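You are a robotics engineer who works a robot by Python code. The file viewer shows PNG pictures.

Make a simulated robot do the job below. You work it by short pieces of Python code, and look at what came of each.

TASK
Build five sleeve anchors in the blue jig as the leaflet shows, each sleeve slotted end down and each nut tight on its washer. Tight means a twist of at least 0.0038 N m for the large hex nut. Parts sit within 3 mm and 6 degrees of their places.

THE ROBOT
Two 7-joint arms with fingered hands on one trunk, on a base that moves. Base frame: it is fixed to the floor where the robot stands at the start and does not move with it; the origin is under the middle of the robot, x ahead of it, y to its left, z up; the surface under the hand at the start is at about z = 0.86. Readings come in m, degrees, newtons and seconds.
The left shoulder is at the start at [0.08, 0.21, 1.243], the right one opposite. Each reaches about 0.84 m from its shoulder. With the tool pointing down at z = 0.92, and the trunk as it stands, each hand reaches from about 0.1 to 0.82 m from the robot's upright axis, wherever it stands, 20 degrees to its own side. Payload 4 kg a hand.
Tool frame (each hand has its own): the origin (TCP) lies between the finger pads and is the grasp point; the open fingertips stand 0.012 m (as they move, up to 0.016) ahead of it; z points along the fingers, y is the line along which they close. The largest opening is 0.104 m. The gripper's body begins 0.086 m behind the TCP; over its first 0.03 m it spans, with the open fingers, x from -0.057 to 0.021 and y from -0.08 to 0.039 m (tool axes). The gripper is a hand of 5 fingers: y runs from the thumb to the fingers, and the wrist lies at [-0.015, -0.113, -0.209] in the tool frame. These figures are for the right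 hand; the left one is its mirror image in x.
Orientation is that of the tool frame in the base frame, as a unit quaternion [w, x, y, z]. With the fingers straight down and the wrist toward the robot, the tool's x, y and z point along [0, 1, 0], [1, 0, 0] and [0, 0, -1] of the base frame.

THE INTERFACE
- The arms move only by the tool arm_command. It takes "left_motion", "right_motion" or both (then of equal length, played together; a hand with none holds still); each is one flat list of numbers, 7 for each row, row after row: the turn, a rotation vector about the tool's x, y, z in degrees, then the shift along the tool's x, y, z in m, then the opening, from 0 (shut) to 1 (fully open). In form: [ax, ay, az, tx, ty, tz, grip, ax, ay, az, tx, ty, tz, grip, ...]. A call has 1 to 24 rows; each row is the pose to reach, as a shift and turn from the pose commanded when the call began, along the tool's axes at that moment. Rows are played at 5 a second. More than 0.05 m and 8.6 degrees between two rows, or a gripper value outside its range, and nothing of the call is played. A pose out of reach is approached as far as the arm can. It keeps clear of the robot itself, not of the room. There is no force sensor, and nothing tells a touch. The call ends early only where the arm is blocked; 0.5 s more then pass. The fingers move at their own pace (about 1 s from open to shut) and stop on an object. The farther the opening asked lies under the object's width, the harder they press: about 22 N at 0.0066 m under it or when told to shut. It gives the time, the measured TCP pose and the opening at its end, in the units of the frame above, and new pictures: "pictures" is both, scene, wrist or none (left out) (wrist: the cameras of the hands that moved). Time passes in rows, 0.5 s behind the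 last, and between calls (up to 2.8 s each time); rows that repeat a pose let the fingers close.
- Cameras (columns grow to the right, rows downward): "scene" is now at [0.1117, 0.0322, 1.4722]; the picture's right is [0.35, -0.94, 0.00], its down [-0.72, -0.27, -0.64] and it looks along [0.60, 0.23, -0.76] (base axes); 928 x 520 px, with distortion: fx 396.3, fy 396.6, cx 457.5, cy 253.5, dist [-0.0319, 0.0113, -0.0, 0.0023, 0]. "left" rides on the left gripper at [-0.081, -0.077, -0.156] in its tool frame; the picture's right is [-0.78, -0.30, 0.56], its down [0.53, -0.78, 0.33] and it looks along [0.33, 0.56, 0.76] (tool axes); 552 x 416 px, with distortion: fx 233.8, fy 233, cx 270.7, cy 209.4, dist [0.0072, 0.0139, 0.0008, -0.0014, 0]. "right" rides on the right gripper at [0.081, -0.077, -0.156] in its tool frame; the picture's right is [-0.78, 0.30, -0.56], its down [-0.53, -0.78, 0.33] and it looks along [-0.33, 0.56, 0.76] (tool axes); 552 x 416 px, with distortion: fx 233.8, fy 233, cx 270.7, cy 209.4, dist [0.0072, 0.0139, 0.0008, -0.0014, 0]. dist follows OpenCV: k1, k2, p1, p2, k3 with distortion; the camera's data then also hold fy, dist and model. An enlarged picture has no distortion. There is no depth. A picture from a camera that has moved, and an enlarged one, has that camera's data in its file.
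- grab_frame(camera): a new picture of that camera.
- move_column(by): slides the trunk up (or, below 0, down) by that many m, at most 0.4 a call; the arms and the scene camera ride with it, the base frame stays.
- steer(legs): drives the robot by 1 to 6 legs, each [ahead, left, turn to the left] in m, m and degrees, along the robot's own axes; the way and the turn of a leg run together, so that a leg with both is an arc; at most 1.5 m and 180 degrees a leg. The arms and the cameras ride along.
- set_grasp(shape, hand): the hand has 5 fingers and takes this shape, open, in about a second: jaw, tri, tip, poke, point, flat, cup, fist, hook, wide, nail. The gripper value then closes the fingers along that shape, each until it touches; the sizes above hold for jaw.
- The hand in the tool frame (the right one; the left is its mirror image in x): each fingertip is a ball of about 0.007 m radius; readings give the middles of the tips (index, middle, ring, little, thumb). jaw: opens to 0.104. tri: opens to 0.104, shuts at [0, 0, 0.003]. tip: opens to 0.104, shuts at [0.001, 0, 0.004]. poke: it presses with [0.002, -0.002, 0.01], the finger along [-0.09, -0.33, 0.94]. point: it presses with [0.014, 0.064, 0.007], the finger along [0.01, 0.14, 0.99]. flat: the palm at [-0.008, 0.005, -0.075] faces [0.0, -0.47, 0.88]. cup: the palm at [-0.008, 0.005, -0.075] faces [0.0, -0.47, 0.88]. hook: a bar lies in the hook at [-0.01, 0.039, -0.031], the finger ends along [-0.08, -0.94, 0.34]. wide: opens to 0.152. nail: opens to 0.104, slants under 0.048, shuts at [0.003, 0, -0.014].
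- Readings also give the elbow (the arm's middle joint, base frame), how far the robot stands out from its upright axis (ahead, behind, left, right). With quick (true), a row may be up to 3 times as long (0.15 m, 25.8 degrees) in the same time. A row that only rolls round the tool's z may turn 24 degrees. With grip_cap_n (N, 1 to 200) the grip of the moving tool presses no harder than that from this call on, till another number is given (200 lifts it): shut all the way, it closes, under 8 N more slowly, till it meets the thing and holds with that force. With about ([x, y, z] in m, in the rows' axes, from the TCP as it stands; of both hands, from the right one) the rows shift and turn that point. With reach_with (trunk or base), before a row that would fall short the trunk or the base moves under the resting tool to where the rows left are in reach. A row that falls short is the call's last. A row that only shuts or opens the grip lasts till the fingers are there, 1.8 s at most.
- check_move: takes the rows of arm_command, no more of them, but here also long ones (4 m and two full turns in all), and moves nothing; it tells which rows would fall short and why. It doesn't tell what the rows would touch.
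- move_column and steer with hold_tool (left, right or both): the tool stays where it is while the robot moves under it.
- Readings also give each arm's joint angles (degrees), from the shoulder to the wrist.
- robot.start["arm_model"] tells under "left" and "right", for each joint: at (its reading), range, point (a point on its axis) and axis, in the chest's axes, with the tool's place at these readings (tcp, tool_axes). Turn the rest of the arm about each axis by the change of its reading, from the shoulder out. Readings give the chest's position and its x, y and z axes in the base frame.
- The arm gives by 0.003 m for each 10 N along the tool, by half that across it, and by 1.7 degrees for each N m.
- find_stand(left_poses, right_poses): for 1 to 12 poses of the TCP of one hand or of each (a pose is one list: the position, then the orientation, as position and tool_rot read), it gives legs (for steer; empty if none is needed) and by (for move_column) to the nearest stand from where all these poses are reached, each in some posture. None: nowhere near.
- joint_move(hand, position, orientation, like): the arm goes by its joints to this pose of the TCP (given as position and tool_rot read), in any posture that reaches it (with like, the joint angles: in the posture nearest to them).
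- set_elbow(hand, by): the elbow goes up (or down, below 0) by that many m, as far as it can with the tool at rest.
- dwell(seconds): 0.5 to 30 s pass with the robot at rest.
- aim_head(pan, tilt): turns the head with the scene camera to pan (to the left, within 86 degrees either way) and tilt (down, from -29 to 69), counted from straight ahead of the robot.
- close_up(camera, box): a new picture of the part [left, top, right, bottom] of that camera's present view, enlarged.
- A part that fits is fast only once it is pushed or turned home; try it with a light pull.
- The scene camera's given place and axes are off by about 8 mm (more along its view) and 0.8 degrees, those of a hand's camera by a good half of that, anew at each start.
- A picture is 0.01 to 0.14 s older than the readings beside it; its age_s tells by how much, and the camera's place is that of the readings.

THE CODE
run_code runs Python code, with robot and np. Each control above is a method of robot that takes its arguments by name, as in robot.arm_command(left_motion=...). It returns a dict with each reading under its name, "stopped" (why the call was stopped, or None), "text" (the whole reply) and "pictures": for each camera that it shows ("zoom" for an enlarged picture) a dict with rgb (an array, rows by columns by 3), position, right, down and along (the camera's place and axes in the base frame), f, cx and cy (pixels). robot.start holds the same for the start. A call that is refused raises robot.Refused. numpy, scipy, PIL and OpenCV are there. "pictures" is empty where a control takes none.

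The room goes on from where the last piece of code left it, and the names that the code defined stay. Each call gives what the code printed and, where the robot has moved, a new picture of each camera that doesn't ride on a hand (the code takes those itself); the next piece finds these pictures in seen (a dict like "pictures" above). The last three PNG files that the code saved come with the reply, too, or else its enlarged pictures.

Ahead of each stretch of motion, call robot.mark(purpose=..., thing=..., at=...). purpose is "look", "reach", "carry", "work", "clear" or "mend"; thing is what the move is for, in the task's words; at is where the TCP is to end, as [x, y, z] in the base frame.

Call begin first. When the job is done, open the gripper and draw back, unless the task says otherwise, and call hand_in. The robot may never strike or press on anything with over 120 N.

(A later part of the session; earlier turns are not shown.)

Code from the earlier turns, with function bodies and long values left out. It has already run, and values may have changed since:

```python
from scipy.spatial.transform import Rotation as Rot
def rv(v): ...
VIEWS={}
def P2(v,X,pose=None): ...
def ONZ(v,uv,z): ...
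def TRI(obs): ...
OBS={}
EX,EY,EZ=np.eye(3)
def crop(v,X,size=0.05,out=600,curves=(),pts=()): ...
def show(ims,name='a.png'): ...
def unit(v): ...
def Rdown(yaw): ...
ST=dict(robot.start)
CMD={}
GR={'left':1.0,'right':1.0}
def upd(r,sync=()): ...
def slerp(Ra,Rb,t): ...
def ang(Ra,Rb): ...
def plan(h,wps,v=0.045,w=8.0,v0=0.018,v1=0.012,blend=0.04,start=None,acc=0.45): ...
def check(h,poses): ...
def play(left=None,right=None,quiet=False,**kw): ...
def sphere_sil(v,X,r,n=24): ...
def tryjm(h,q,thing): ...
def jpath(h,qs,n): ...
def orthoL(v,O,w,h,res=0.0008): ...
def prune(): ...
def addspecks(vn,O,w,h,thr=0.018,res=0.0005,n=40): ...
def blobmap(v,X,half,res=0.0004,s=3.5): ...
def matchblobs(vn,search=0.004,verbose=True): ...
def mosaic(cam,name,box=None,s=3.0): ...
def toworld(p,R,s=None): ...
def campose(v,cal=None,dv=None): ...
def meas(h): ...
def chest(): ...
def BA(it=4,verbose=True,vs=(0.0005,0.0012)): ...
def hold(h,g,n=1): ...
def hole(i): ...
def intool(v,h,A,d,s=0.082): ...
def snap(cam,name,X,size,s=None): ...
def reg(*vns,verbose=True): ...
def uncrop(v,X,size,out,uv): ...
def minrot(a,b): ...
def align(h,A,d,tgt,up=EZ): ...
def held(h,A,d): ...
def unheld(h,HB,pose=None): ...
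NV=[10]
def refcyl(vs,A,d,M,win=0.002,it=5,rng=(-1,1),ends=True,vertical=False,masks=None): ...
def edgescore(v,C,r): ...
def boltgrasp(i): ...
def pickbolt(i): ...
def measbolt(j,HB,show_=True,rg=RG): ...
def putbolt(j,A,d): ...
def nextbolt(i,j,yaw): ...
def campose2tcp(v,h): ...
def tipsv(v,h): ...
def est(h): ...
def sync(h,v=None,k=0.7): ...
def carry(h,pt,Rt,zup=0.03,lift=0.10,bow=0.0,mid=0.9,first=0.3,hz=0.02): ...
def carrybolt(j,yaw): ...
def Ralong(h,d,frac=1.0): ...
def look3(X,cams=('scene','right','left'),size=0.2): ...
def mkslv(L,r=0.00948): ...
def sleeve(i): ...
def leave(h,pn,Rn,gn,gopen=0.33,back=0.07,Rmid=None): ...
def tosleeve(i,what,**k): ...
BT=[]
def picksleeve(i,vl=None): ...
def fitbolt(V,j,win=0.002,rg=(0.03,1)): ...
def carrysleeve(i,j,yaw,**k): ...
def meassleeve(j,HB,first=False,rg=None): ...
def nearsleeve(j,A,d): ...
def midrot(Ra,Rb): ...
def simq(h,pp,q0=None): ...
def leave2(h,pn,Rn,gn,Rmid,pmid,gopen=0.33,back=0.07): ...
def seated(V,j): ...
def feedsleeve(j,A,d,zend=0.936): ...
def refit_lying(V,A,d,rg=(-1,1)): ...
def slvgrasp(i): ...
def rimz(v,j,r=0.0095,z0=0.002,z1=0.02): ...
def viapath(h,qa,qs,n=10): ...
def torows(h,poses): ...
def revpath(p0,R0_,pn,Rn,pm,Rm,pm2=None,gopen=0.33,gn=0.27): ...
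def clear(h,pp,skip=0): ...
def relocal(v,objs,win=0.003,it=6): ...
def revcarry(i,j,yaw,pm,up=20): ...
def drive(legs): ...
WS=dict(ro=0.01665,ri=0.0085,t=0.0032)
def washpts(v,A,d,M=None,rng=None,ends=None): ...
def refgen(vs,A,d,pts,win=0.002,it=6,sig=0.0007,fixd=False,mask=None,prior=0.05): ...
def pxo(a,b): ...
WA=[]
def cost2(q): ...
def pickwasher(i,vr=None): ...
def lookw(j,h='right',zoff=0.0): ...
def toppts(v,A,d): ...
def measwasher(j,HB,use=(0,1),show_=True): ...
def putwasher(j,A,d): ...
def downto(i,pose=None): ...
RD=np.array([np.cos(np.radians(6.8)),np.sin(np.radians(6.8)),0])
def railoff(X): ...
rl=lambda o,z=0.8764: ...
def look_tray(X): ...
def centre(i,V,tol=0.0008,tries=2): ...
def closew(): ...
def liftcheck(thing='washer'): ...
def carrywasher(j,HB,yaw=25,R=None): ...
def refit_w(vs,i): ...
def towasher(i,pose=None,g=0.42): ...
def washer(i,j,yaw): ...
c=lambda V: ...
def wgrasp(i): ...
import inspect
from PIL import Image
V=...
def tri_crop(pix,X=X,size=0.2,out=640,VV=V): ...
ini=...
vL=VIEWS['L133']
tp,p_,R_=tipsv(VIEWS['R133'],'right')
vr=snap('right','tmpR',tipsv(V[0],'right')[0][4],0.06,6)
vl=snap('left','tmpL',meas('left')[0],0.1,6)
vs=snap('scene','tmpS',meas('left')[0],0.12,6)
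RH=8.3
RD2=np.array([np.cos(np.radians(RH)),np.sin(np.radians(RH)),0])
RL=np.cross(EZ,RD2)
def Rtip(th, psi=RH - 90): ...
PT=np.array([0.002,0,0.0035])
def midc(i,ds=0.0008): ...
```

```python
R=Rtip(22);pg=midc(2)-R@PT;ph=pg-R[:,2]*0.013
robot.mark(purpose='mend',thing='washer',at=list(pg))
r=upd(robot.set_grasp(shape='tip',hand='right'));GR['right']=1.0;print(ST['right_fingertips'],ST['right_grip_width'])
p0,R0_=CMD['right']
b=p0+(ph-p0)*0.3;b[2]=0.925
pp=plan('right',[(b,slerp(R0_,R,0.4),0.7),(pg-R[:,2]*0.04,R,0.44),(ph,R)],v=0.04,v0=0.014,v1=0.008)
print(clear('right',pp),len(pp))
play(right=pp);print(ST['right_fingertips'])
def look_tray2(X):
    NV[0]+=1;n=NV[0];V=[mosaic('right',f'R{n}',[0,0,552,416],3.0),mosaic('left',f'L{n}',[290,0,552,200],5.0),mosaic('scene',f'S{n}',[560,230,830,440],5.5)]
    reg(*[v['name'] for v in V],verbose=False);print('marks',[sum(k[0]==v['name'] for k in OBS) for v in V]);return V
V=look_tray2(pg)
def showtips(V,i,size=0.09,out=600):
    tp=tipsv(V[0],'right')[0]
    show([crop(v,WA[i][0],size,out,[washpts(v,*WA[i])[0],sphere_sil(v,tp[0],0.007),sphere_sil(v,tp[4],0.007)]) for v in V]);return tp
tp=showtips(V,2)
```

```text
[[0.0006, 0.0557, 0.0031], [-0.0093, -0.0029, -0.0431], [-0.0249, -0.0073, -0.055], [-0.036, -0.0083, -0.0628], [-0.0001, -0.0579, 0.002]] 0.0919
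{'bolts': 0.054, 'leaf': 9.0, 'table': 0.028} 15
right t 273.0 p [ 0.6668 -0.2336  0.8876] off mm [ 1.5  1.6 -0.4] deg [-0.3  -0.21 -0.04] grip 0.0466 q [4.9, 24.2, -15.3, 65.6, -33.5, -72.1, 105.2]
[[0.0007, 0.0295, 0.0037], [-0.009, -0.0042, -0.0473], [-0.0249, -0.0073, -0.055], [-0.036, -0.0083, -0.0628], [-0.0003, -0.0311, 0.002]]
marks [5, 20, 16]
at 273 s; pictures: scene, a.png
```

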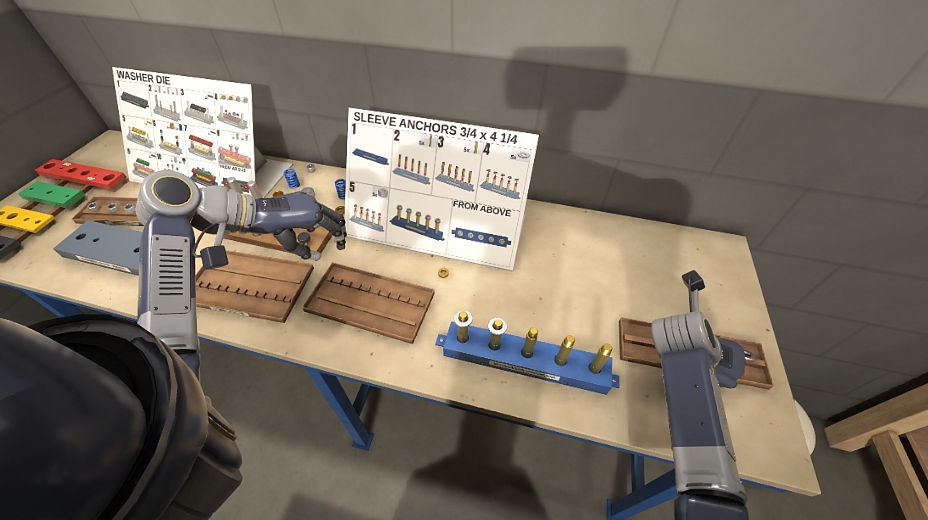

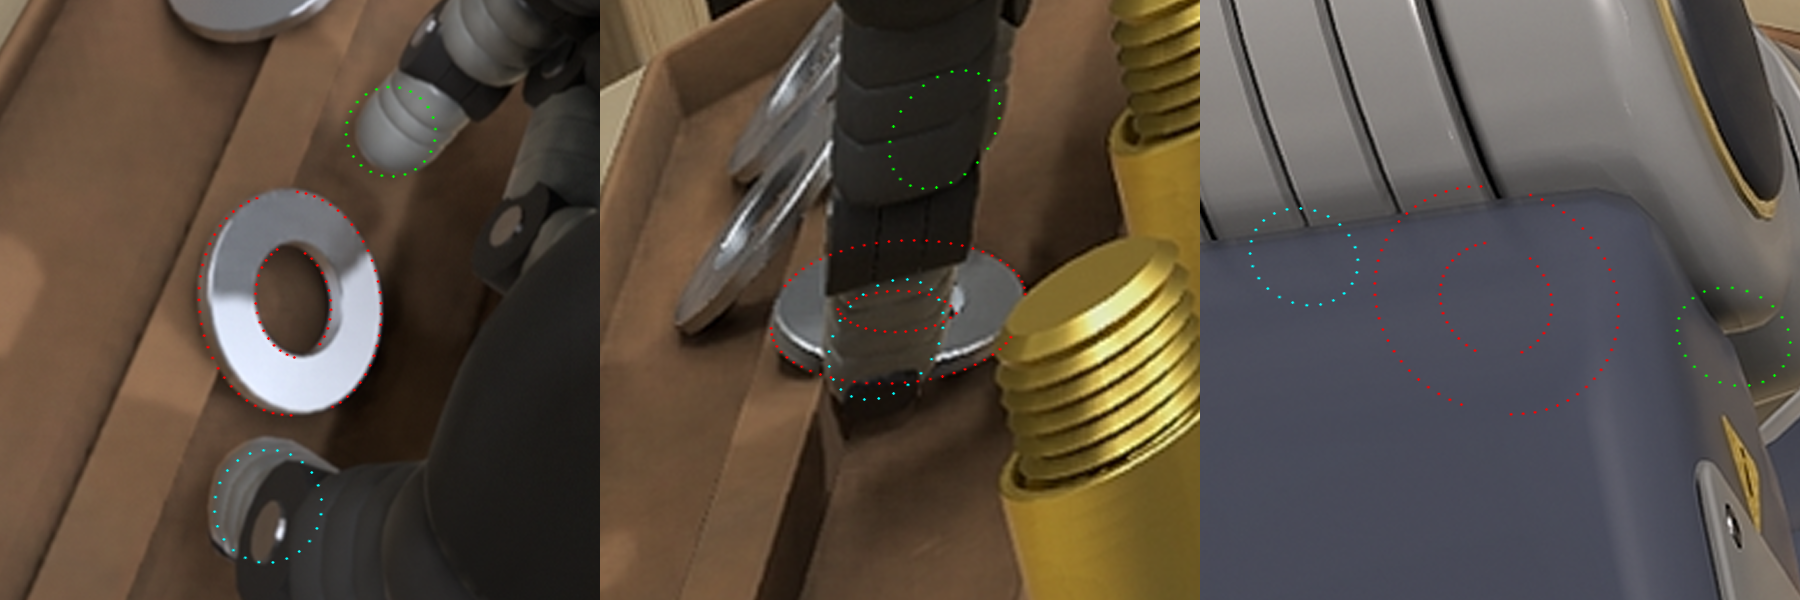

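```python
def gam(im,g=0.5,k=1.0): return (255*np.clip(im/255.*k,0,1)**g).astype(np.uint8)
vr=snap('right','tmpR',(tp[0]+tp[4])/2,0.09,6)
A,d,inf=refgen([V[0]],*WA[2],washpts,win=0.002,sig=0.0007,fixd=True,prior=0.3);print((A-WA[2][0])*1000,inf)
_,p_,R_=tipsv(V[0],'right');print('tcp est',((p_-CMD['right'][0])*1000).round(1),Rot.from_matrix(R_@CMD['right'][1].T).as_rotvec(degrees=True))
show([gam(crop(V[0],tp[0],0.035,600,[sphere_sil(V[0],tp[0],0.007)])),gam(crop(V[0],tp[4],0.035,600,[sphere_sil(V[0],tp[4],0.007)])),gam(crop(V[1],tp[4],0.035,600,[sphere_sil(V[1],tp[4],0.007)]),0.5,2)])
```

```text
[ 0.1844 -0.1106  0.2527] {'n': [71], 'res': 0.015, 'sc': 4.77}
tcp est [ 2.1  1.7 -1.3] [-0.1075 -0.2022 -0.0285]
at 273 s; pictures: a.png
```

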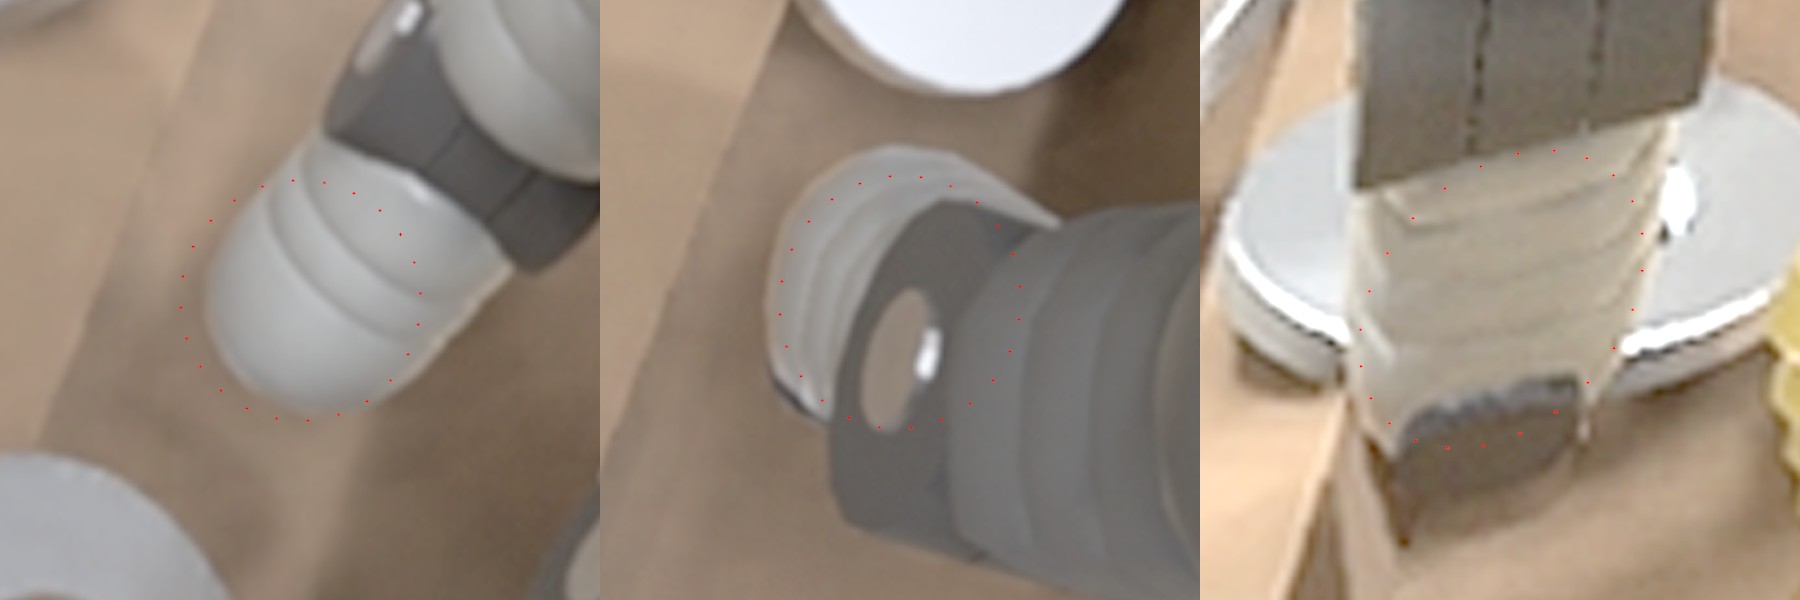

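```python
TI=np.array([0.0005,0.0228,0.0036]);TT=np.array([-0.0001,-0.0245,0.0026])
def tiperr(V,i,ds):
    A,d,inf=refgen([V[0]],*WA[i],washpts,win=0.002,sig=0.0007,fixd=True,prior=0.3)
    A2,d2,inf2=refgen(V[:2],*WA[i],washpts,win=0.002,sig=0.0007,fixd=True,prior=0.3)
    print('moved',((A-WA[i][0])*1000).round(1),((A2-WA[i][0])*1000).round(1),inf)
    _,p,R=tipsv(V[0],'right');dn=unit(-EZ+d*d[2]);c=A-d*WS['t']/2;al=np.cross(d,dn);al*=np.sign(al@R[:,1])
    B=np.array([dn,al,d]);print('index (down-slope, along, above)',(B@(p+R@TI-c)*1000).round(1),'thumb',(B@(p+R@TT-c)*1000).round(1))
    u=unit(R@(TI-TT));u2=unit(u-d*(u@d));Q=minrot(u,u2);Rn=Q@R;pn=c+dn*ds-d*0.0002-Rn@((TI+TT)/2)
    return (p,R),(pn,Rn)
cur,new=tiperr(V,2,0.002);print((new[0]-cur[0])*1000,ang(cur[1],new[1]))
CMD['right']=cur
robot.mark(purpose='reach',thing='washer',at=list(new[0]))
play(right=plan('right',[new],v=0.006,w=2,v0=0.006,v1=0.003))
V=look_tray2(pg);cur,new=tiperr(V,2,0.002);tp=showtips(V[:2],2,out=750)
```

```text
moved [ 0.2 -0.1  0.3] [ 0.2 -0.2 -0. ] {'n': [71], 'res': 0.015, 'sc': 4.77}
index (down-slope, along, above) [-1.  21.4 10.5] thumb [ -0.3 -25.9  11.6]
[  3.8683  -1.6942 -10.9665] 1.3429683738317306
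right t 274.2 p [ 0.6702 -0.236   0.878 ] off mm [-1.1 -0.7  2.3] deg [-0.01 -0.13  0.27] grip 0.0466 q [4.4, 24.9, -15.6, 62.4, -35.0, -70.6, 107.7]
marks [5, 20, 17]
moved [0.4 0.1 0.3] [0.3 0.  0.1] {'n': [74], 'res': 0.013, 'sc': 4.92}
index (down-slope, along, above) [ 1.6 23.8  0.7] thumb [  2.5 -23.6   0.8]
at 274 s; pictures: scene, a.png
```

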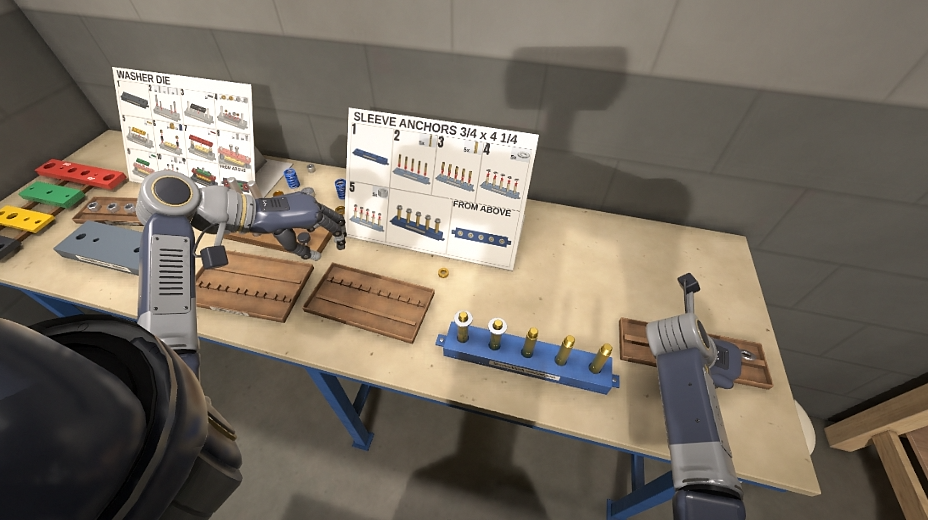

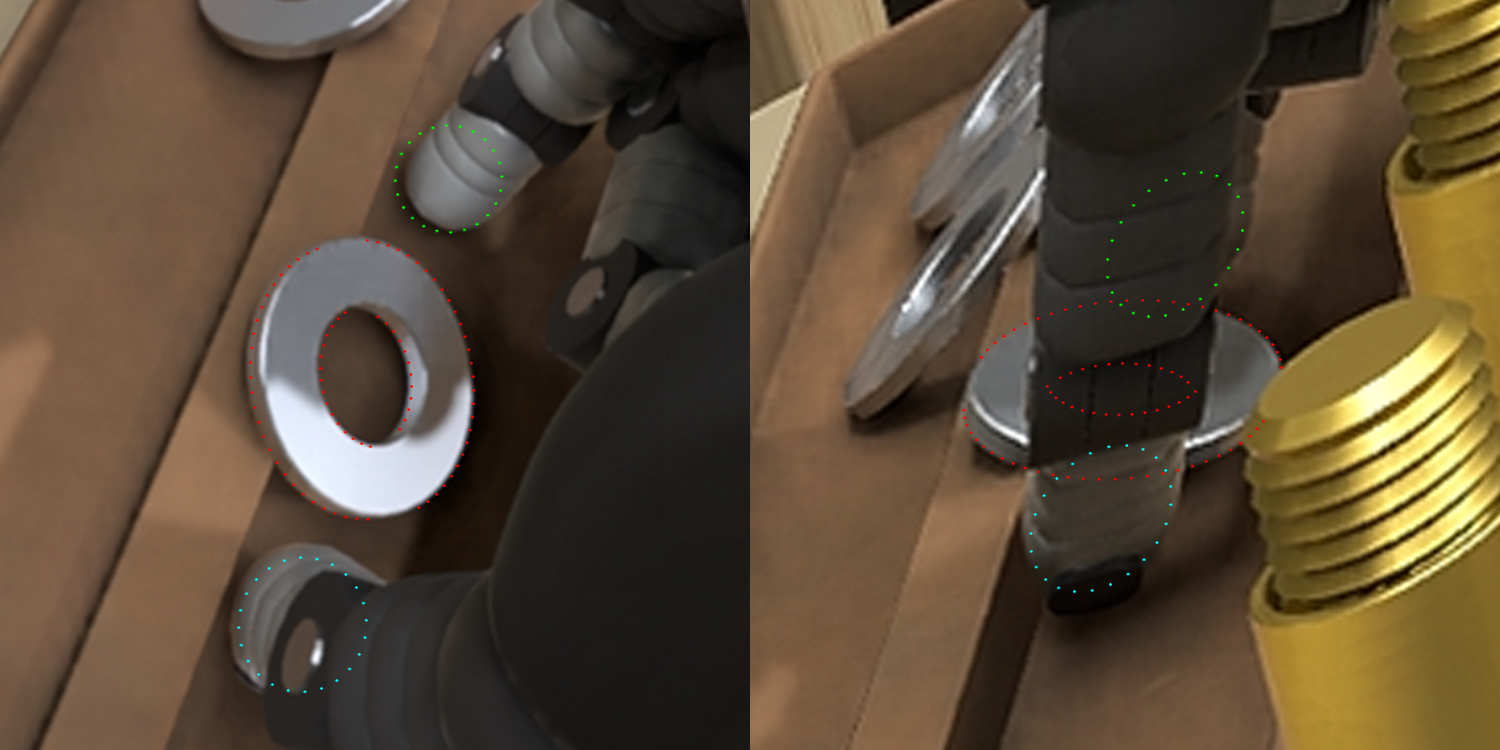

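```python
def closetip(dp=None,cap=3,g=0.28):
    p0,R0_=CMD['right'];p1=p0 if dp is None else p0+dp
    play(right=[(p1,R0_,0.39),(p1,R0_,0.355),(p1,R0_,0.32),(p1,R0_,g)],grip_cap_n=cap);print(ST['right_fingertips'][0],ST['right_fingertips'][4])
def heldfit(i=None,HB=None,box=[190,180,374,318]):
    NV[0]+=1;v=mosaic('right',f'R{NV[0]}',box,3.0);vl=snap('left',f'L{NV[0]}',CMD['right'][0],0.15,5)
    A,d=WA[i] if HB is None else unheld('right',HB,tipsv(v,'right')[1:])
    A,d,inf=refgen([v],A,d,washpts,win=0.003,sig=0.001,prior=0.2,it=8)
    t=intool(v,'right',A,d,0);print('width',ST['right_grip_width'],'in tool',(t[0]*1000).round(1),t[1].round(3),'normal',d.round(3),inf)
    show([crop(x,A,0.08,600,[washpts(x,A,d)[0]]) for x in(v,vl)],'b.png');return t,inf
closetip(-WA[2][1]*0.0008)
HB,inf=heldfit(2)
```

```text
right t 275.8 p [ 0.6704 -0.235   0.8763] off mm [-1.3  0.1  1.3] deg [ 0.01 -0.13  0.16] grip 0.0297 q [4.3, 25.1, -15.6, 62.0, -35.0, -70.6, 107.8]
[-0.0001, 0.0223, 0.0044] [-0.0001, -0.0227, 0.0031]
width 0.0297 in tool [1.2 0.6 1.8] [-0.143  0.035 -0.989] normal [-0.501 -0.085  0.861] {'n': [68], 'res': 0.01, 'sc': 4.53}
at 276 s; pictures: scene, b.png
```

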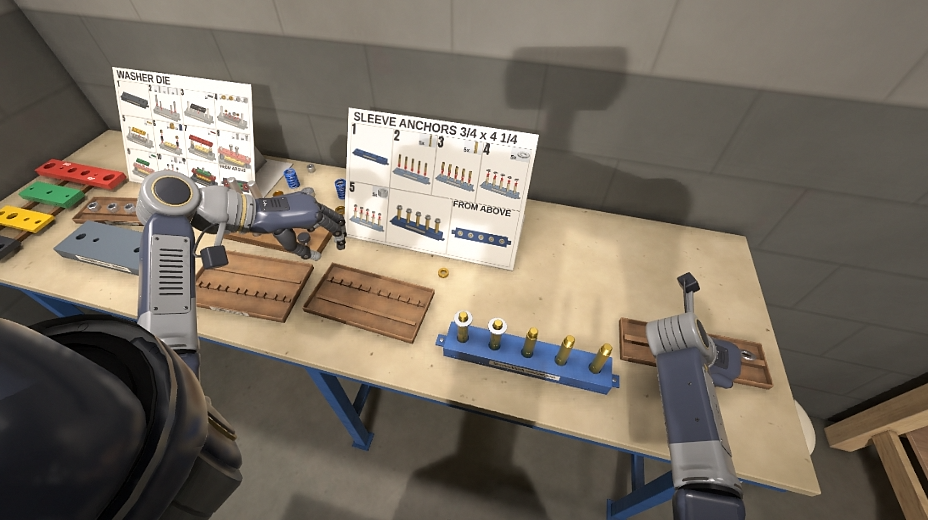

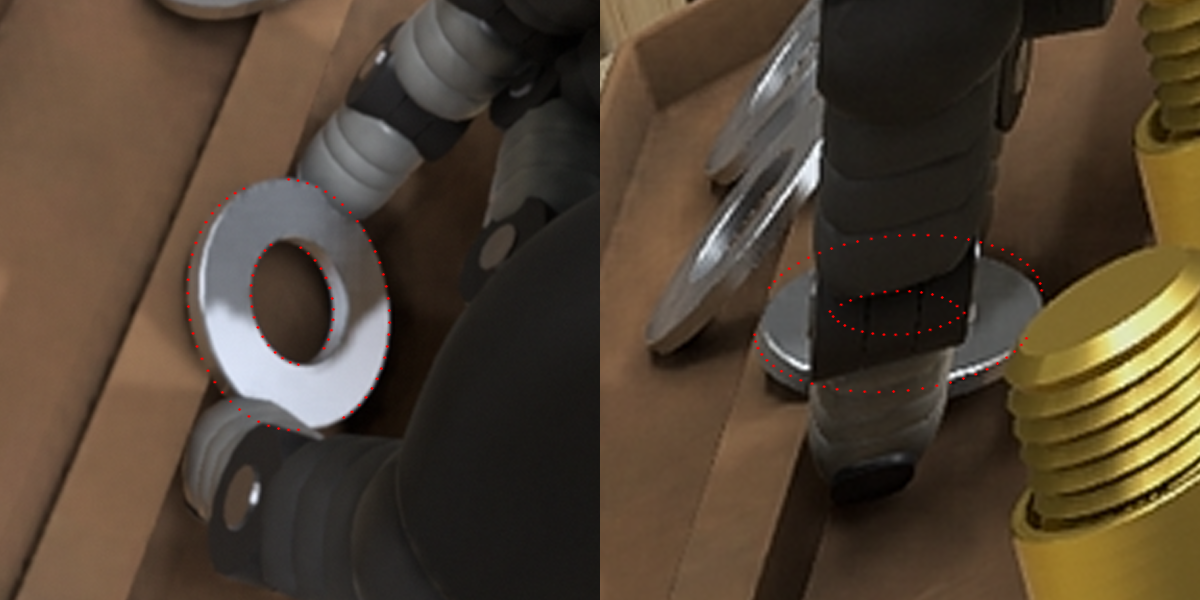

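```python
def lifttip(i,g=0.24,h=0.02):
    p0,R0_=CMD['right'];robot.mark(purpose='carry',thing='washer',at=list(p0+[0,0,h]))
    dv=unit(WA[i][1]+EZ)*h
    play(right=[(p0,R0_,g)]*2+plan('right',[(p0+dv,R0_)],v=0.008,v0=0.003,v1=0.008,start=(p0,R0_,g)));print(ST['right_fingertips'][0],ST['right_fingertips'][4])
lifttip(2)
HB,inf=heldfit(HB=HB)
```

```text
right t 277.5 p [ 0.6655 -0.237   0.8948] off mm [-0.8 -1.   0.5] deg [ 0.01 -0.13  0.16] grip 0.0302 q [4.8, 24.0, -15.2, 67.0, -34.6, -73.3, 104.9]
[0.0014, 0.0219, 0.0041] [-0.0001, -0.0227, 0.0031]
width 0.0302 in tool [0.7 0.8 2.1] [-0.122  0.037 -0.992] normal [-0.481 -0.085  0.873] {'n': [68], 'res': 0.009, 'sc': 4.04}
at 277 s; pictures: scene, b.png
```

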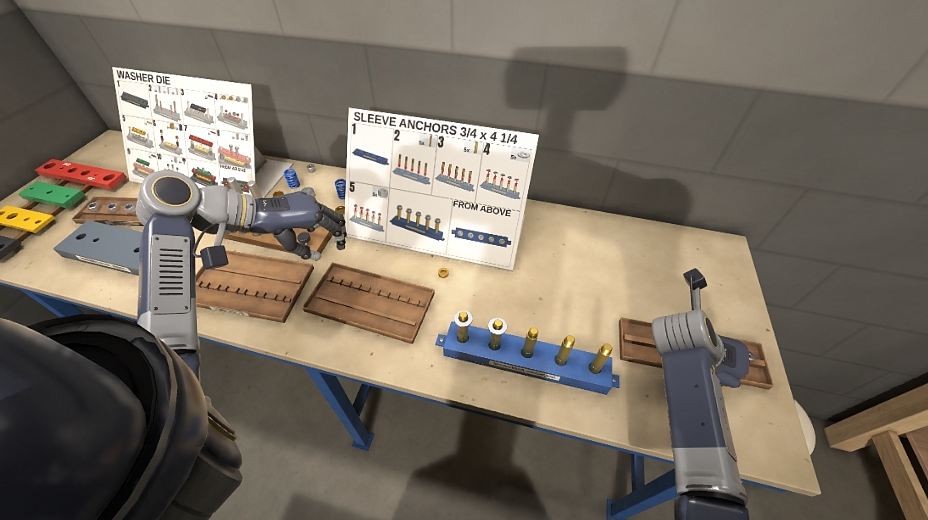

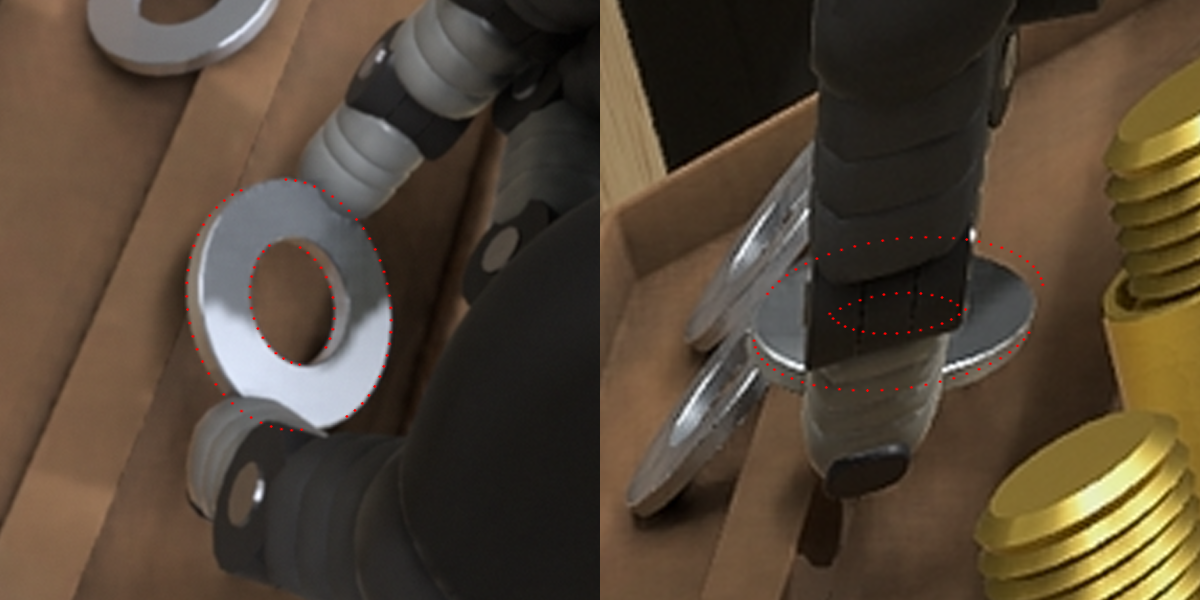

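```python
def Rlevel(HB,yaw):
    R=Rdown(yaw);return minrot(R@HB[1],EZ)@R
Rt=Rlevel(HB,-40)
p0,R0_=CMD['right'];pt=BT[2]+[0,0,0.011]-Rt@HB[0];b=p0+(pt-p0)*0.1;b[2]=1.0;c=pt+(p0-pt)*0.25;c[2]=1.025
pp=plan('right',[(b,slerp(R0_,Rt,0.3)),(c,slerp(R0_,Rt,0.9)),(pt+[0,0,0.018],Rt),(pt,Rt)],v=0.035,v0=0.014,v1=0.01,blend=0.04,acc=0.4)
print(len(pp),clear('right',pp[:-3]),simq('right',pp)[-1].round())
txt=check('right',pp);assert txt.startswith('every'),txt
robot.mark(purpose='carry',thing='washer',at=list(pt));play(right=pp)
A,d,V=measwasher(2,HB)
```

```text
14 {'bolts': 0.007, 'leaf': 0.259, 'table': 0.051} [ -31.   40.  -26.   68.  -24. -110.   81.]
right t 280.8 p [0.5521 0.0665 0.9931] off mm [-0.7 -0.3  4. ] deg [ 0.11 -0.13 -0.17] grip 0.0305 q [-29.7, 39.2, -27.8, 70.6, -23.6, -111.7, 81.0]
tilt [-0.4 -0.5] {'n': [69, 56], 'res': 0.027, 'sc': 3.3} in tool [1.1 0.8 2.7] err [-1.4  0.6 13.8]
at 281 s; pictures: scene, a.png
```

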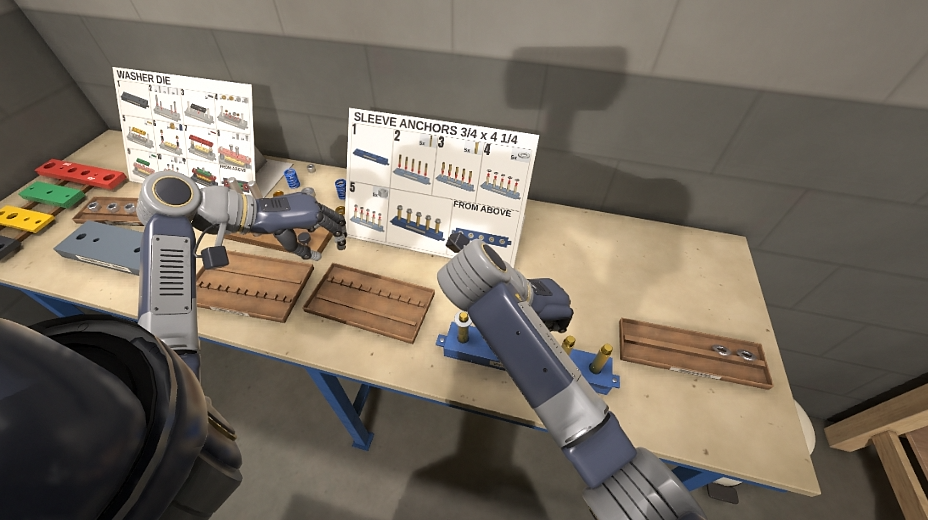

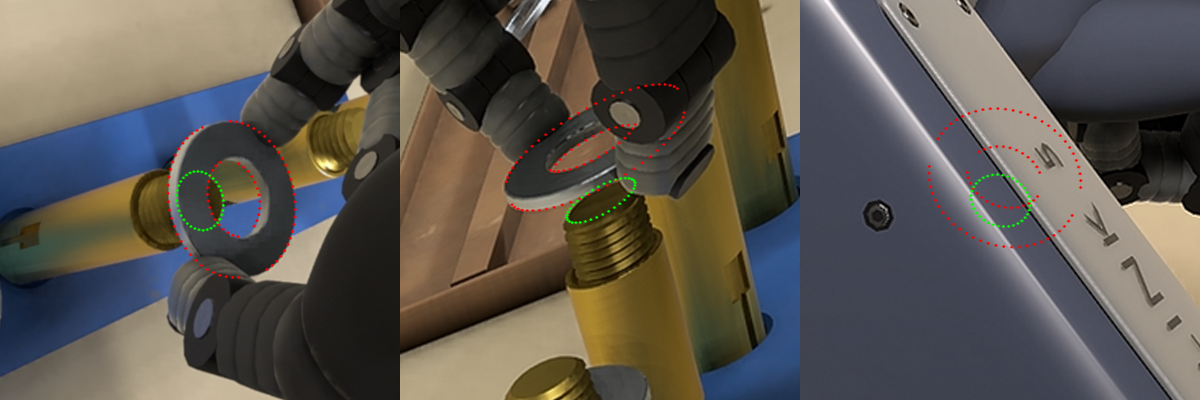

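```python
A,d,V=putwasher(2,A,d)
```

```text
right t 282.4 p [0.5541 0.0657 0.9677] off mm [ 1.5 -0.9 -1. ] deg [0.2  0.12 0.06] grip 0.0305 q [-29.9, 38.0, -27.5, 67.2, -23.3, -108.2, 82.7]
tilt [-0.8 -6.3] {'n': [60, 49], 'res': 0.037, 'sc': 2.53} in tool [-0.   1.3  2.2] err [  0.6  -1.8 -10.8]
at 282 s; pictures: scene, a.png
```

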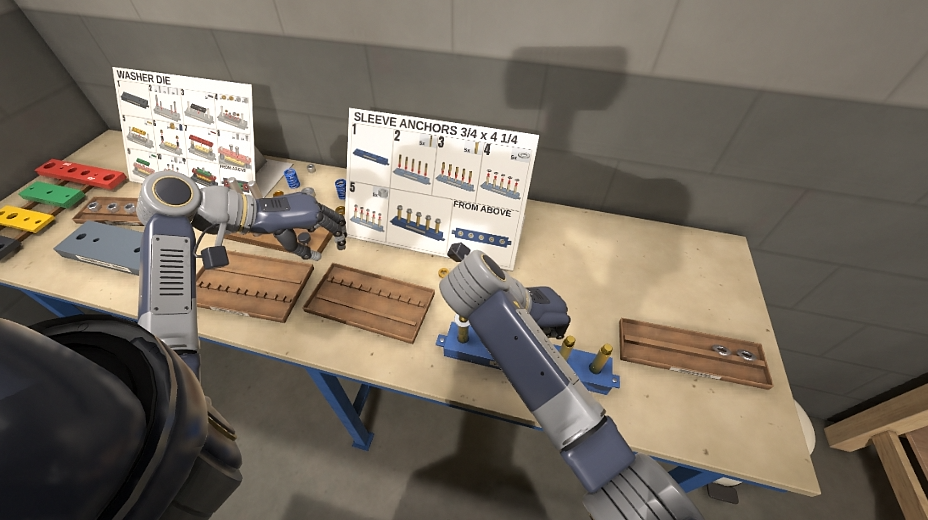

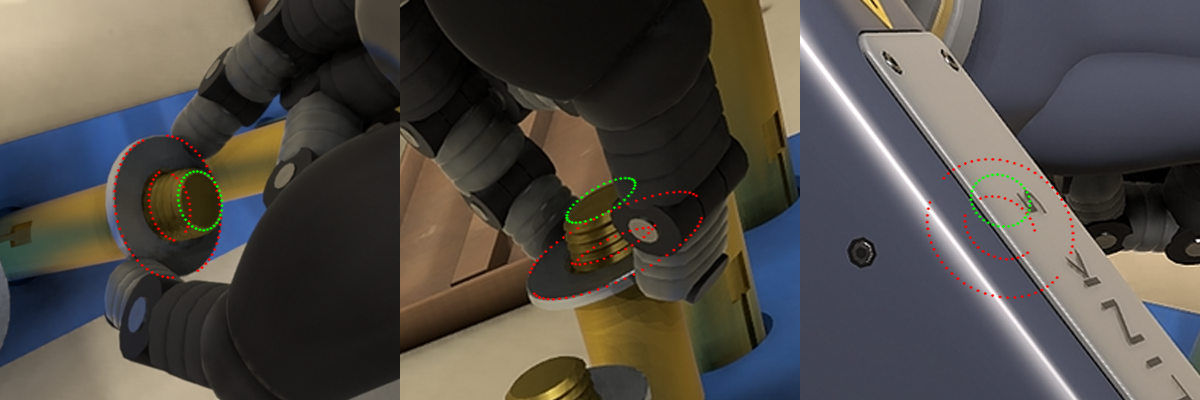

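```python
def leave(pose,g,purpose='reach',gopen=0.42,above=0.035):
    pg,Rp=pose;sync('right');p0,R0_=CMD['right']
    b=p0+(pg-p0)*0.15;b[2]=1.025;c=pg+(p0-pg)*0.12;c[2]=0.98
    pp=plan('right',[(p0+[0,0,0.032],R0_,gopen),(b,slerp(R0_,Rp,0.2)),(c,slerp(R0_,Rp,0.9),g),(pg+[0,0,above],Rp),(pg,Rp)],v=0.045,v0=0.014,v1=0.007,blend=0.04,acc=0.45,start=(p0,R0_,gopen))
    txt=check('right',pp);assert txt.startswith('every'),txt
    print(len(pp),clear('right',pp,4),simq('right',pp)[-1].round())
    robot.mark(purpose='clear',thing='washer',at=list(p0));play(right=hold('right',gopen),quiet=True)
    robot.mark(purpose=purpose,thing='washer',at=list(pg));play(right=pp)
TI2=np.array([0.0005,0.0222,0.0039]);TT2=np.array([-0.0001,-0.023,0.0029])
def holespose(hi=0.0028,ht=0.0042,th=8):
    R=Rtip(th);a=WA[4][0]+WA[4][1]*hi;b=WA[3][0]+WA[3][1]*ht
    R=minrot(unit(R@(TI2-TT2)),unit(a-b))@R;return (a+b)/2-R@((TI2+TT2)/2),R
pg,R=holespose();print(np.linalg.norm(WA[3][0]-WA[4][0]))
leave((pg+unit(WA[3][1]+EZ)*0.012,R),0.29)
V=look_tray2(pg);print(ST['right_fingertips'][0],ST['right_fingertips'][4])
tp=tipsv(V[0],'right')[0]
show([crop(v,pg,0.12,600,[washpts(v,*WA[3])[0],washpts(v,*WA[4])[0],sphere_sil(v,tp[0],0.007),sphere_sil(v,tp[4],0.007)]) for v in V])
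```

```text
0.04524070255059661
15 {'bolts': 0.015, 'leaf': 9.0, 'table': 0.036} [  6.  47.  -9.  34. -31. -72.  94.]
right t 287.3 p [ 0.7156 -0.3077  0.8917] off mm [-0.4 -0.2 -1. ] deg [-0.42  0.33  0.33] grip 0.0307 q [7.1, 47.0, -11.3, 34.8, -29.4, -72.8, 94.4]
marks [7, 21, 14]
[0.0, 0.0225, 0.0042] [0.0, -0.0225, 0.0023]
at 287 s; pictures: scene, a.png
```

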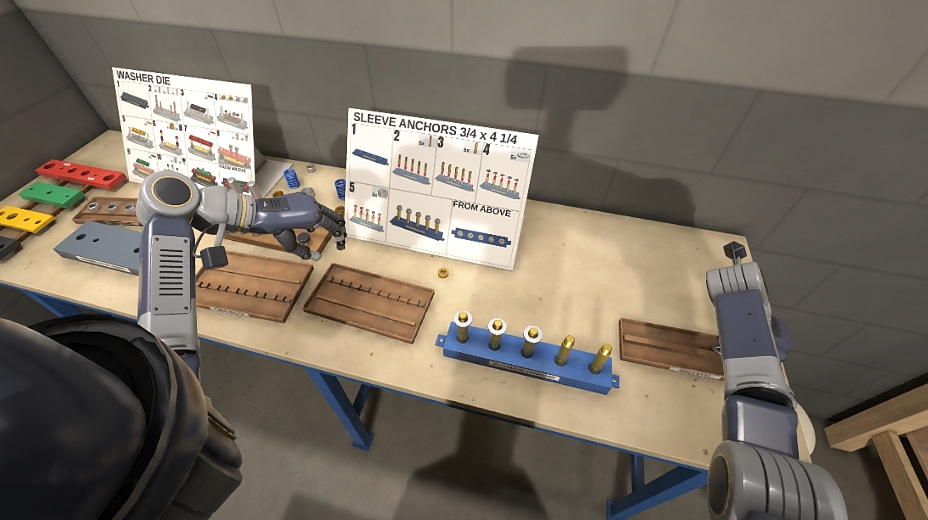

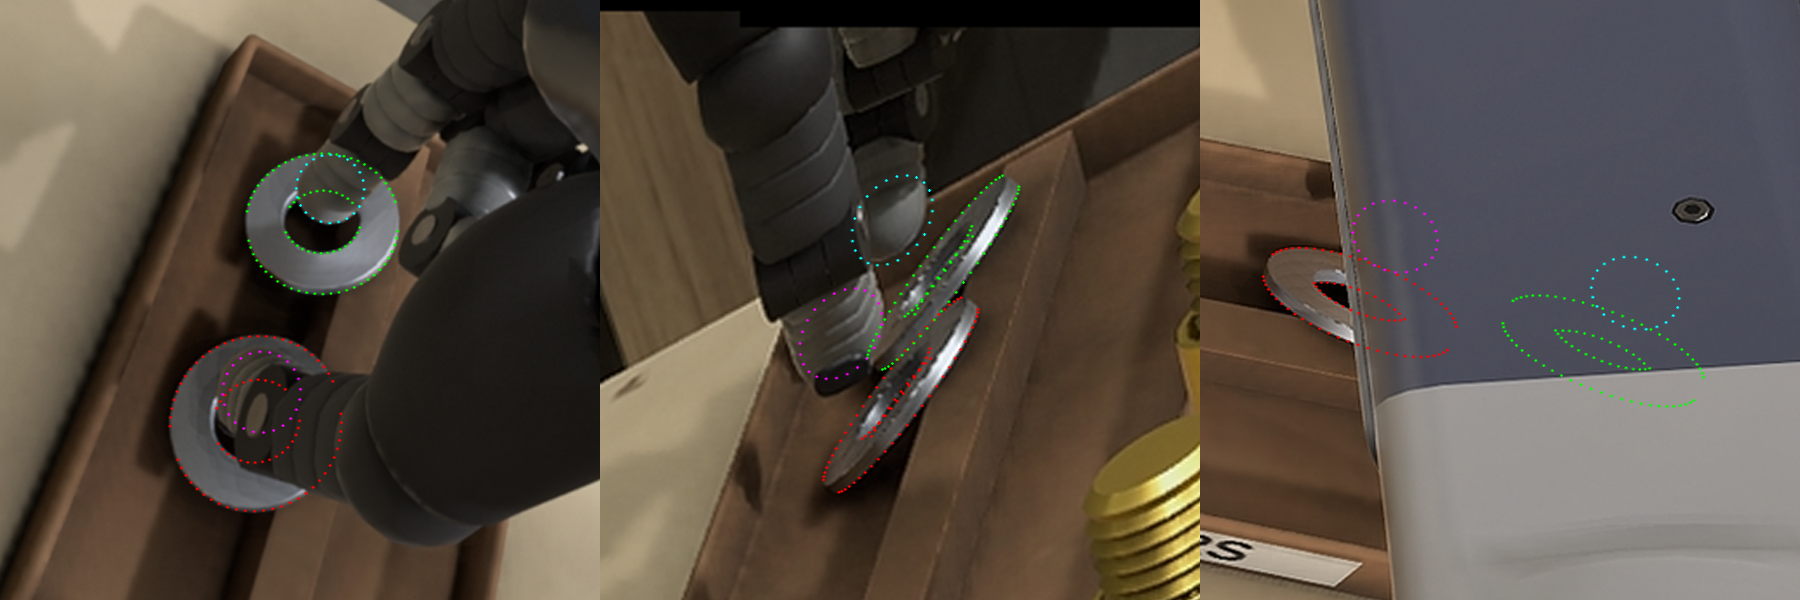

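```python
def reltips(V,T=(TI2,TT2),ii=(4,3)):
    _,p,R=tipsv(V[0],'right')
    for t,i in zip(T,ii):
        A,d=WA[i];dn=unit(-EZ+d*d[2]);B=np.array([dn,-RL,d]);print(i,'tip vs top centre (down,right,above)',(B@(p+R@t-A)*1000).round(1))
    return p,R
for i in(3,4):
    A,d,inf=refgen(V[:2],*WA[i],washpts,win=0.002,sig=0.0007,fixd=True,prior=0.3);print(i,((A-WA[i][0])*1000).round(1),inf)
CMD['right']=reltips(V)
pg,R=holespose();robot.mark(purpose='reach',thing='washer',at=list(pg))
play(right=plan('right',[(pg,R)],v=0.005,w=2,v0=0.005,v1=0.003))
V=look_tray2(pg);reltips(V)
def show34(V):
    tp=tipsv(V[0],'right')[0];X=(WA[3][0]+WA[4][0])/2
    show([gam(crop(v,X,0.12,750,[washpts(v,*WA[3])[0],washpts(v,*WA[4])[0],sphere_sil(v,tp[0],0.007),sphere_sil(v,tp[4],0.007)]),0.7) for v in V[:2]])
show34(V)
```

```text
3 [ 0.1 -0.2 -0.1] {'n': [50, 61], 'res': 0.015, 'sc': 3.43}
4 [ 0.  -0.1  0.1] {'n': [68, 55], 'res': 0.018, 'sc': 3.52}
4 tip vs top centre (down,right,above) [-1.9 -0.3 14. ]
3 tip vs top centre (down,right,above) [-2.  -0.2 15.1]
right t 288.3 p [ 0.7123 -0.3093  0.8815] off mm [-0.8 -1.4  0.4] deg [-0.12 -0.22 -0.23] grip 0.0307 q [7.4, 46.0, -11.3, 34.5, -29.8, -71.4, 95.8]
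marks [6, 26, 13]
4 tip vs top centre (down,right,above) [-0.3  0.7  2.5]
3 tip vs top centre (down,right,above) [-0.2  0.7  3.9]
at 288 s; pictures: scene, a.png
```

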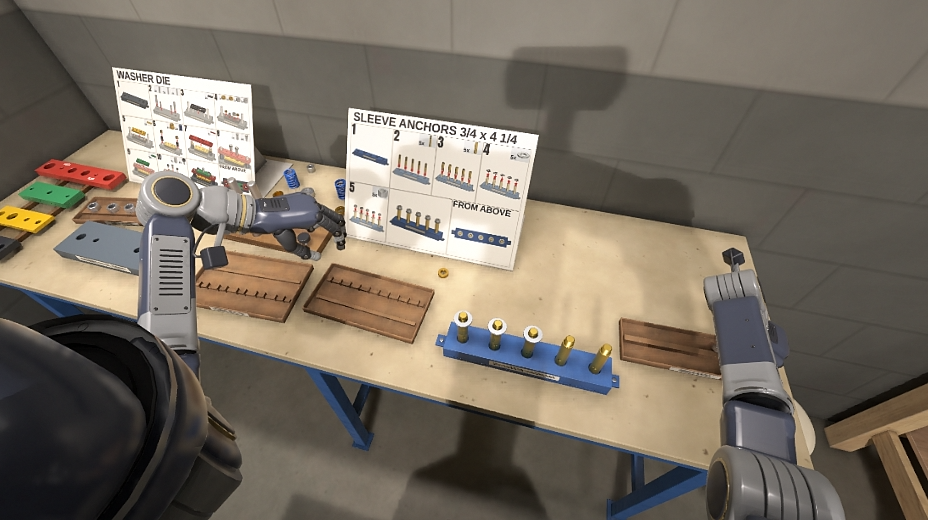

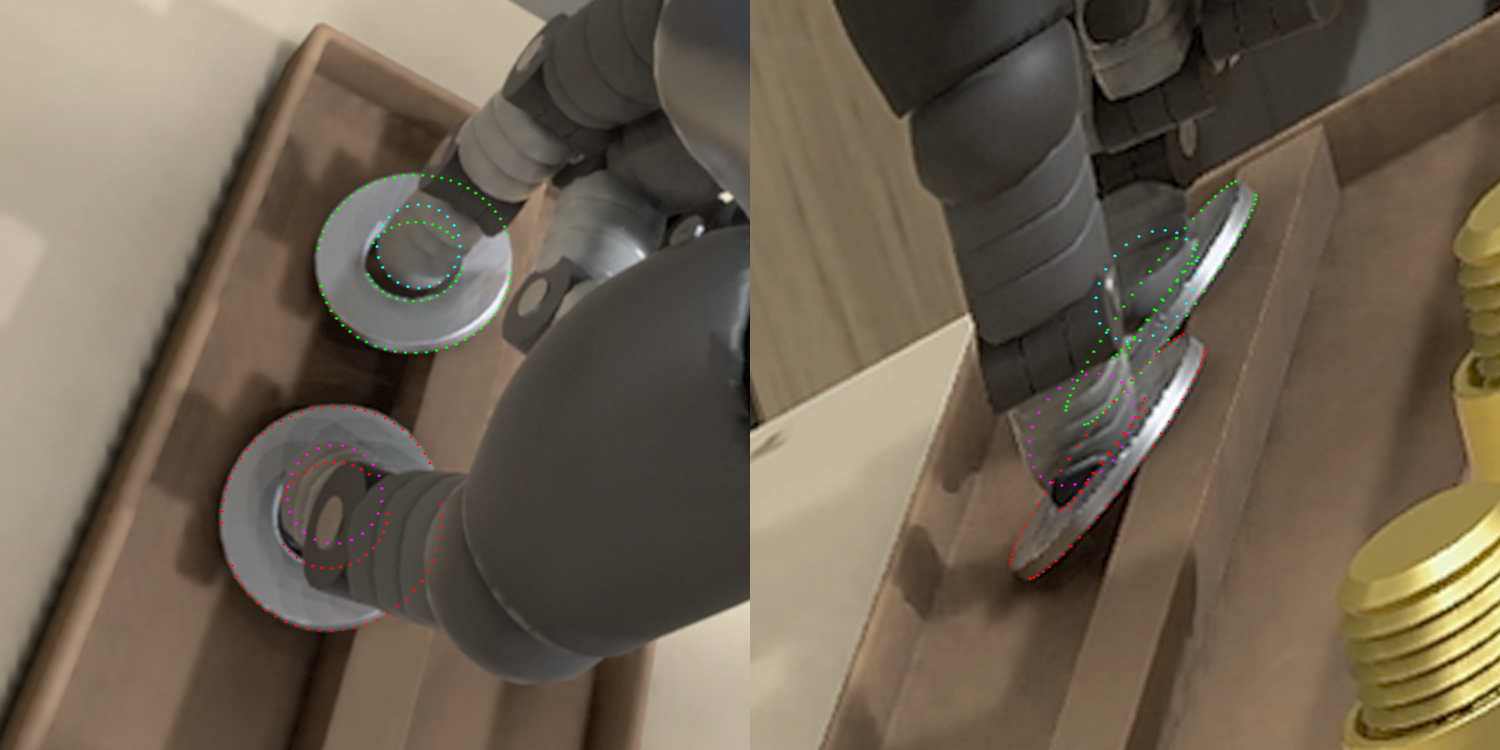

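```python
p0,R0_=CMD['right'];p1=p0+RL*0.024
robot.mark(purpose='work',thing='washer',at=list(p1))
pp=[(p0+RL*0.003,R0_,0.29)]+[(p0+RL*(0.003+0.021*k/4),R0_,0.29+0.0325*k) for k in(1,2,3,4)]
play(right=pp,quiet=True)
WA[3]=(WA[3][0]+RL*0.028,WA[3][1]);WA[4]=(WA[4][0]+RL*0.014,WA[4][1])
R=Rtip(8)@rv([-1.3,0,0]);pg=midc(3,0.0012)-R@((TI+TT)/2);up=unit(WA[3][1]+EZ)
robot.mark(purpose='reach',thing='washer',at=list(pg))
pp=plan('right',[(p1+up*0.012,R0_),(pg+up*0.018,R,0.41),(pg+up*0.012,R)],v=0.01,v0=0.006,v1=0.005,blend=0.006)
pp=[(p,R_,0.42) for p,R_,g in pp]
play(right=pp)
V=look_tray2(pg)
for i in(3,4):
    bb=max([refgen(V[:2],WA[i][0]+RL*o,WA[i][1],washpts,win=0.003,sig=0.001,it=8,prior=0.1) for o in(-0.004,-0.002,0,0.002,0.004)],key=lambda x:x[2]['sc'])
    print(i,((bb[0]-WA[i][0])*1000).round(1),bb[1].round(3),bb[2]);WA[i]=bb[:2]
print(np.linalg.norm(WA[3][0]-WA[4][0]));show34(V)
```

```text
right t 291.2 p [ 0.7068 -0.2586  0.8886] off mm [-0.9 -0.6  1.1] deg [ 0.04 -0.07 -0.13] grip 0.0441 q [2.3, 43.1, -12.3, 40.4, -30.7, -76.4, 97.8]
marks [6, 25, 11]
3 [-0.5 -0.  -0.3] [0.466 0.075 0.882] {'n': [79, 55], 'res': 0.021, 'sc': 4.16}
4 [-0.  -0.1 -0.4] [0.459 0.073 0.886] {'n': [42, 61], 'res': 0.015, 'sc': 2.94}
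0.059346395029370835
at 291 s; pictures: scene, a.png
```

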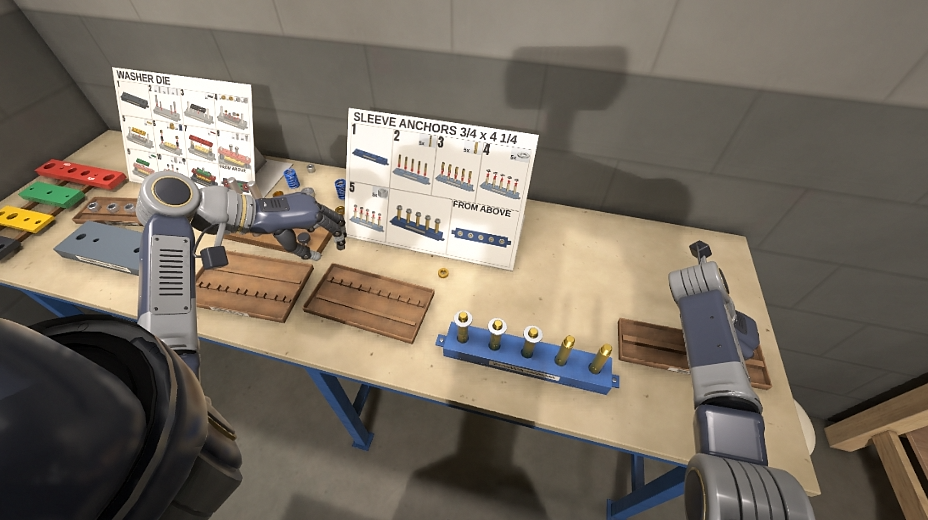

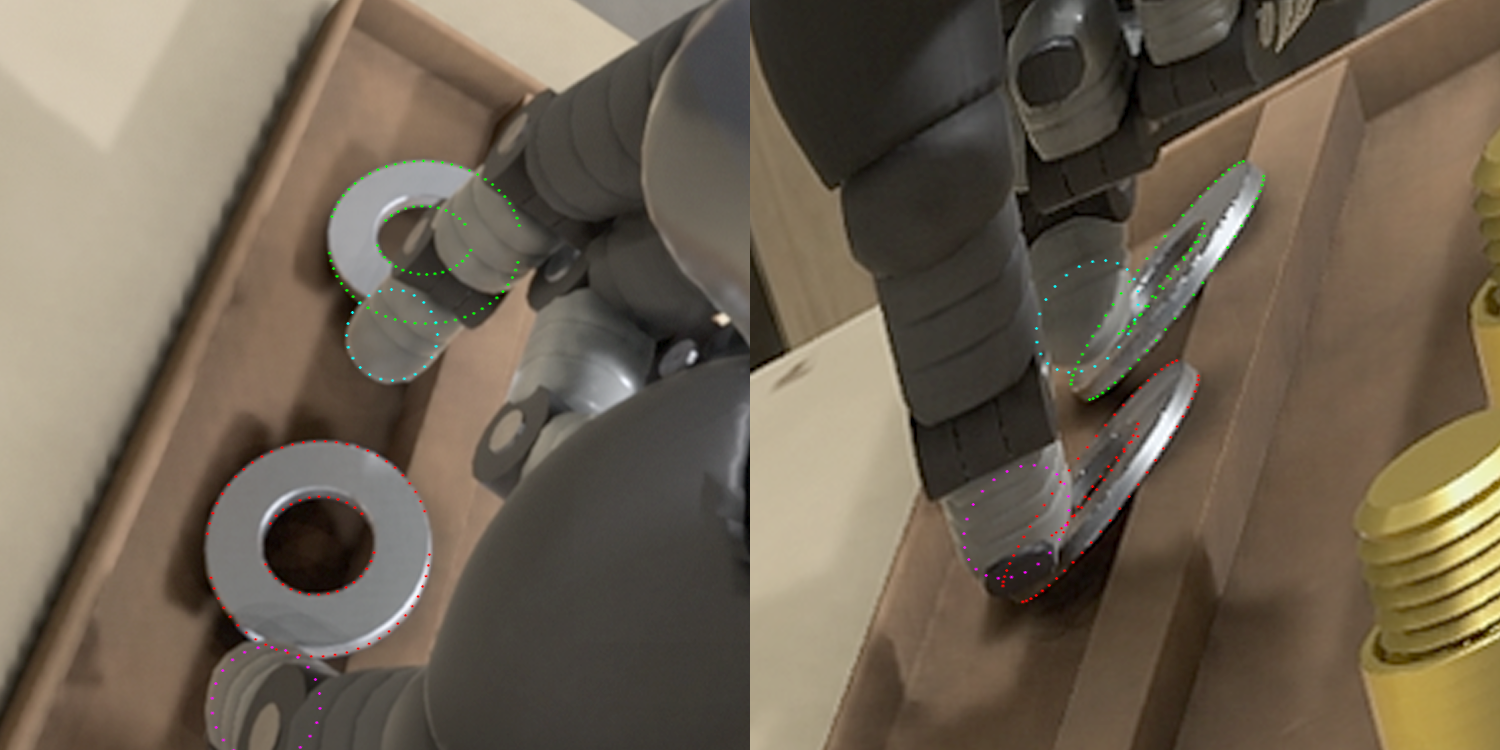

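```python
TI=np.array([0.0005,0.0228,0.0039]);TT=np.array([-0.0001,-0.0240,0.0027])
cur,new=tiperr(V,3,0.0002);CMD['right']=cur
play(right=plan('right',[new],v=0.006,w=2,v0=0.006,v1=0.003))
V=look_tray2(pg);cur,new=tiperr(V,3,0.0002);tp=showtips(V[:2],3,out=750)
```

```text
moved [0.2 0.4 0.9] [ 0. -0. -0.] {'n': [79], 'res': 0.018, 'sc': 5.26}
index (down-slope, along, above) [-2.2 24.6 11.2] thumb [ -2.  -22.2  11.4]
right t 292.3 p [ 0.7052 -0.2583  0.8774] off mm [ 1.7 -0.4  0.4] deg [ 0.18  0.07 -0.09] grip 0.0441 q [2.0, 42.8, -12.4, 38.6, -30.9, -74.9, 99.2]
marks [6, 26, 11]
moved [0.1 0.6 0.9] [-0.1  0.1  0.1] {'n': [84], 'res': 0.027, 'sc': 5.55}
index (down-slope, along, above) [ 1.8 23.2 -0.1] thumb [  2.  -23.6   0.1]
at 292 s; pictures: scene, a.png
```

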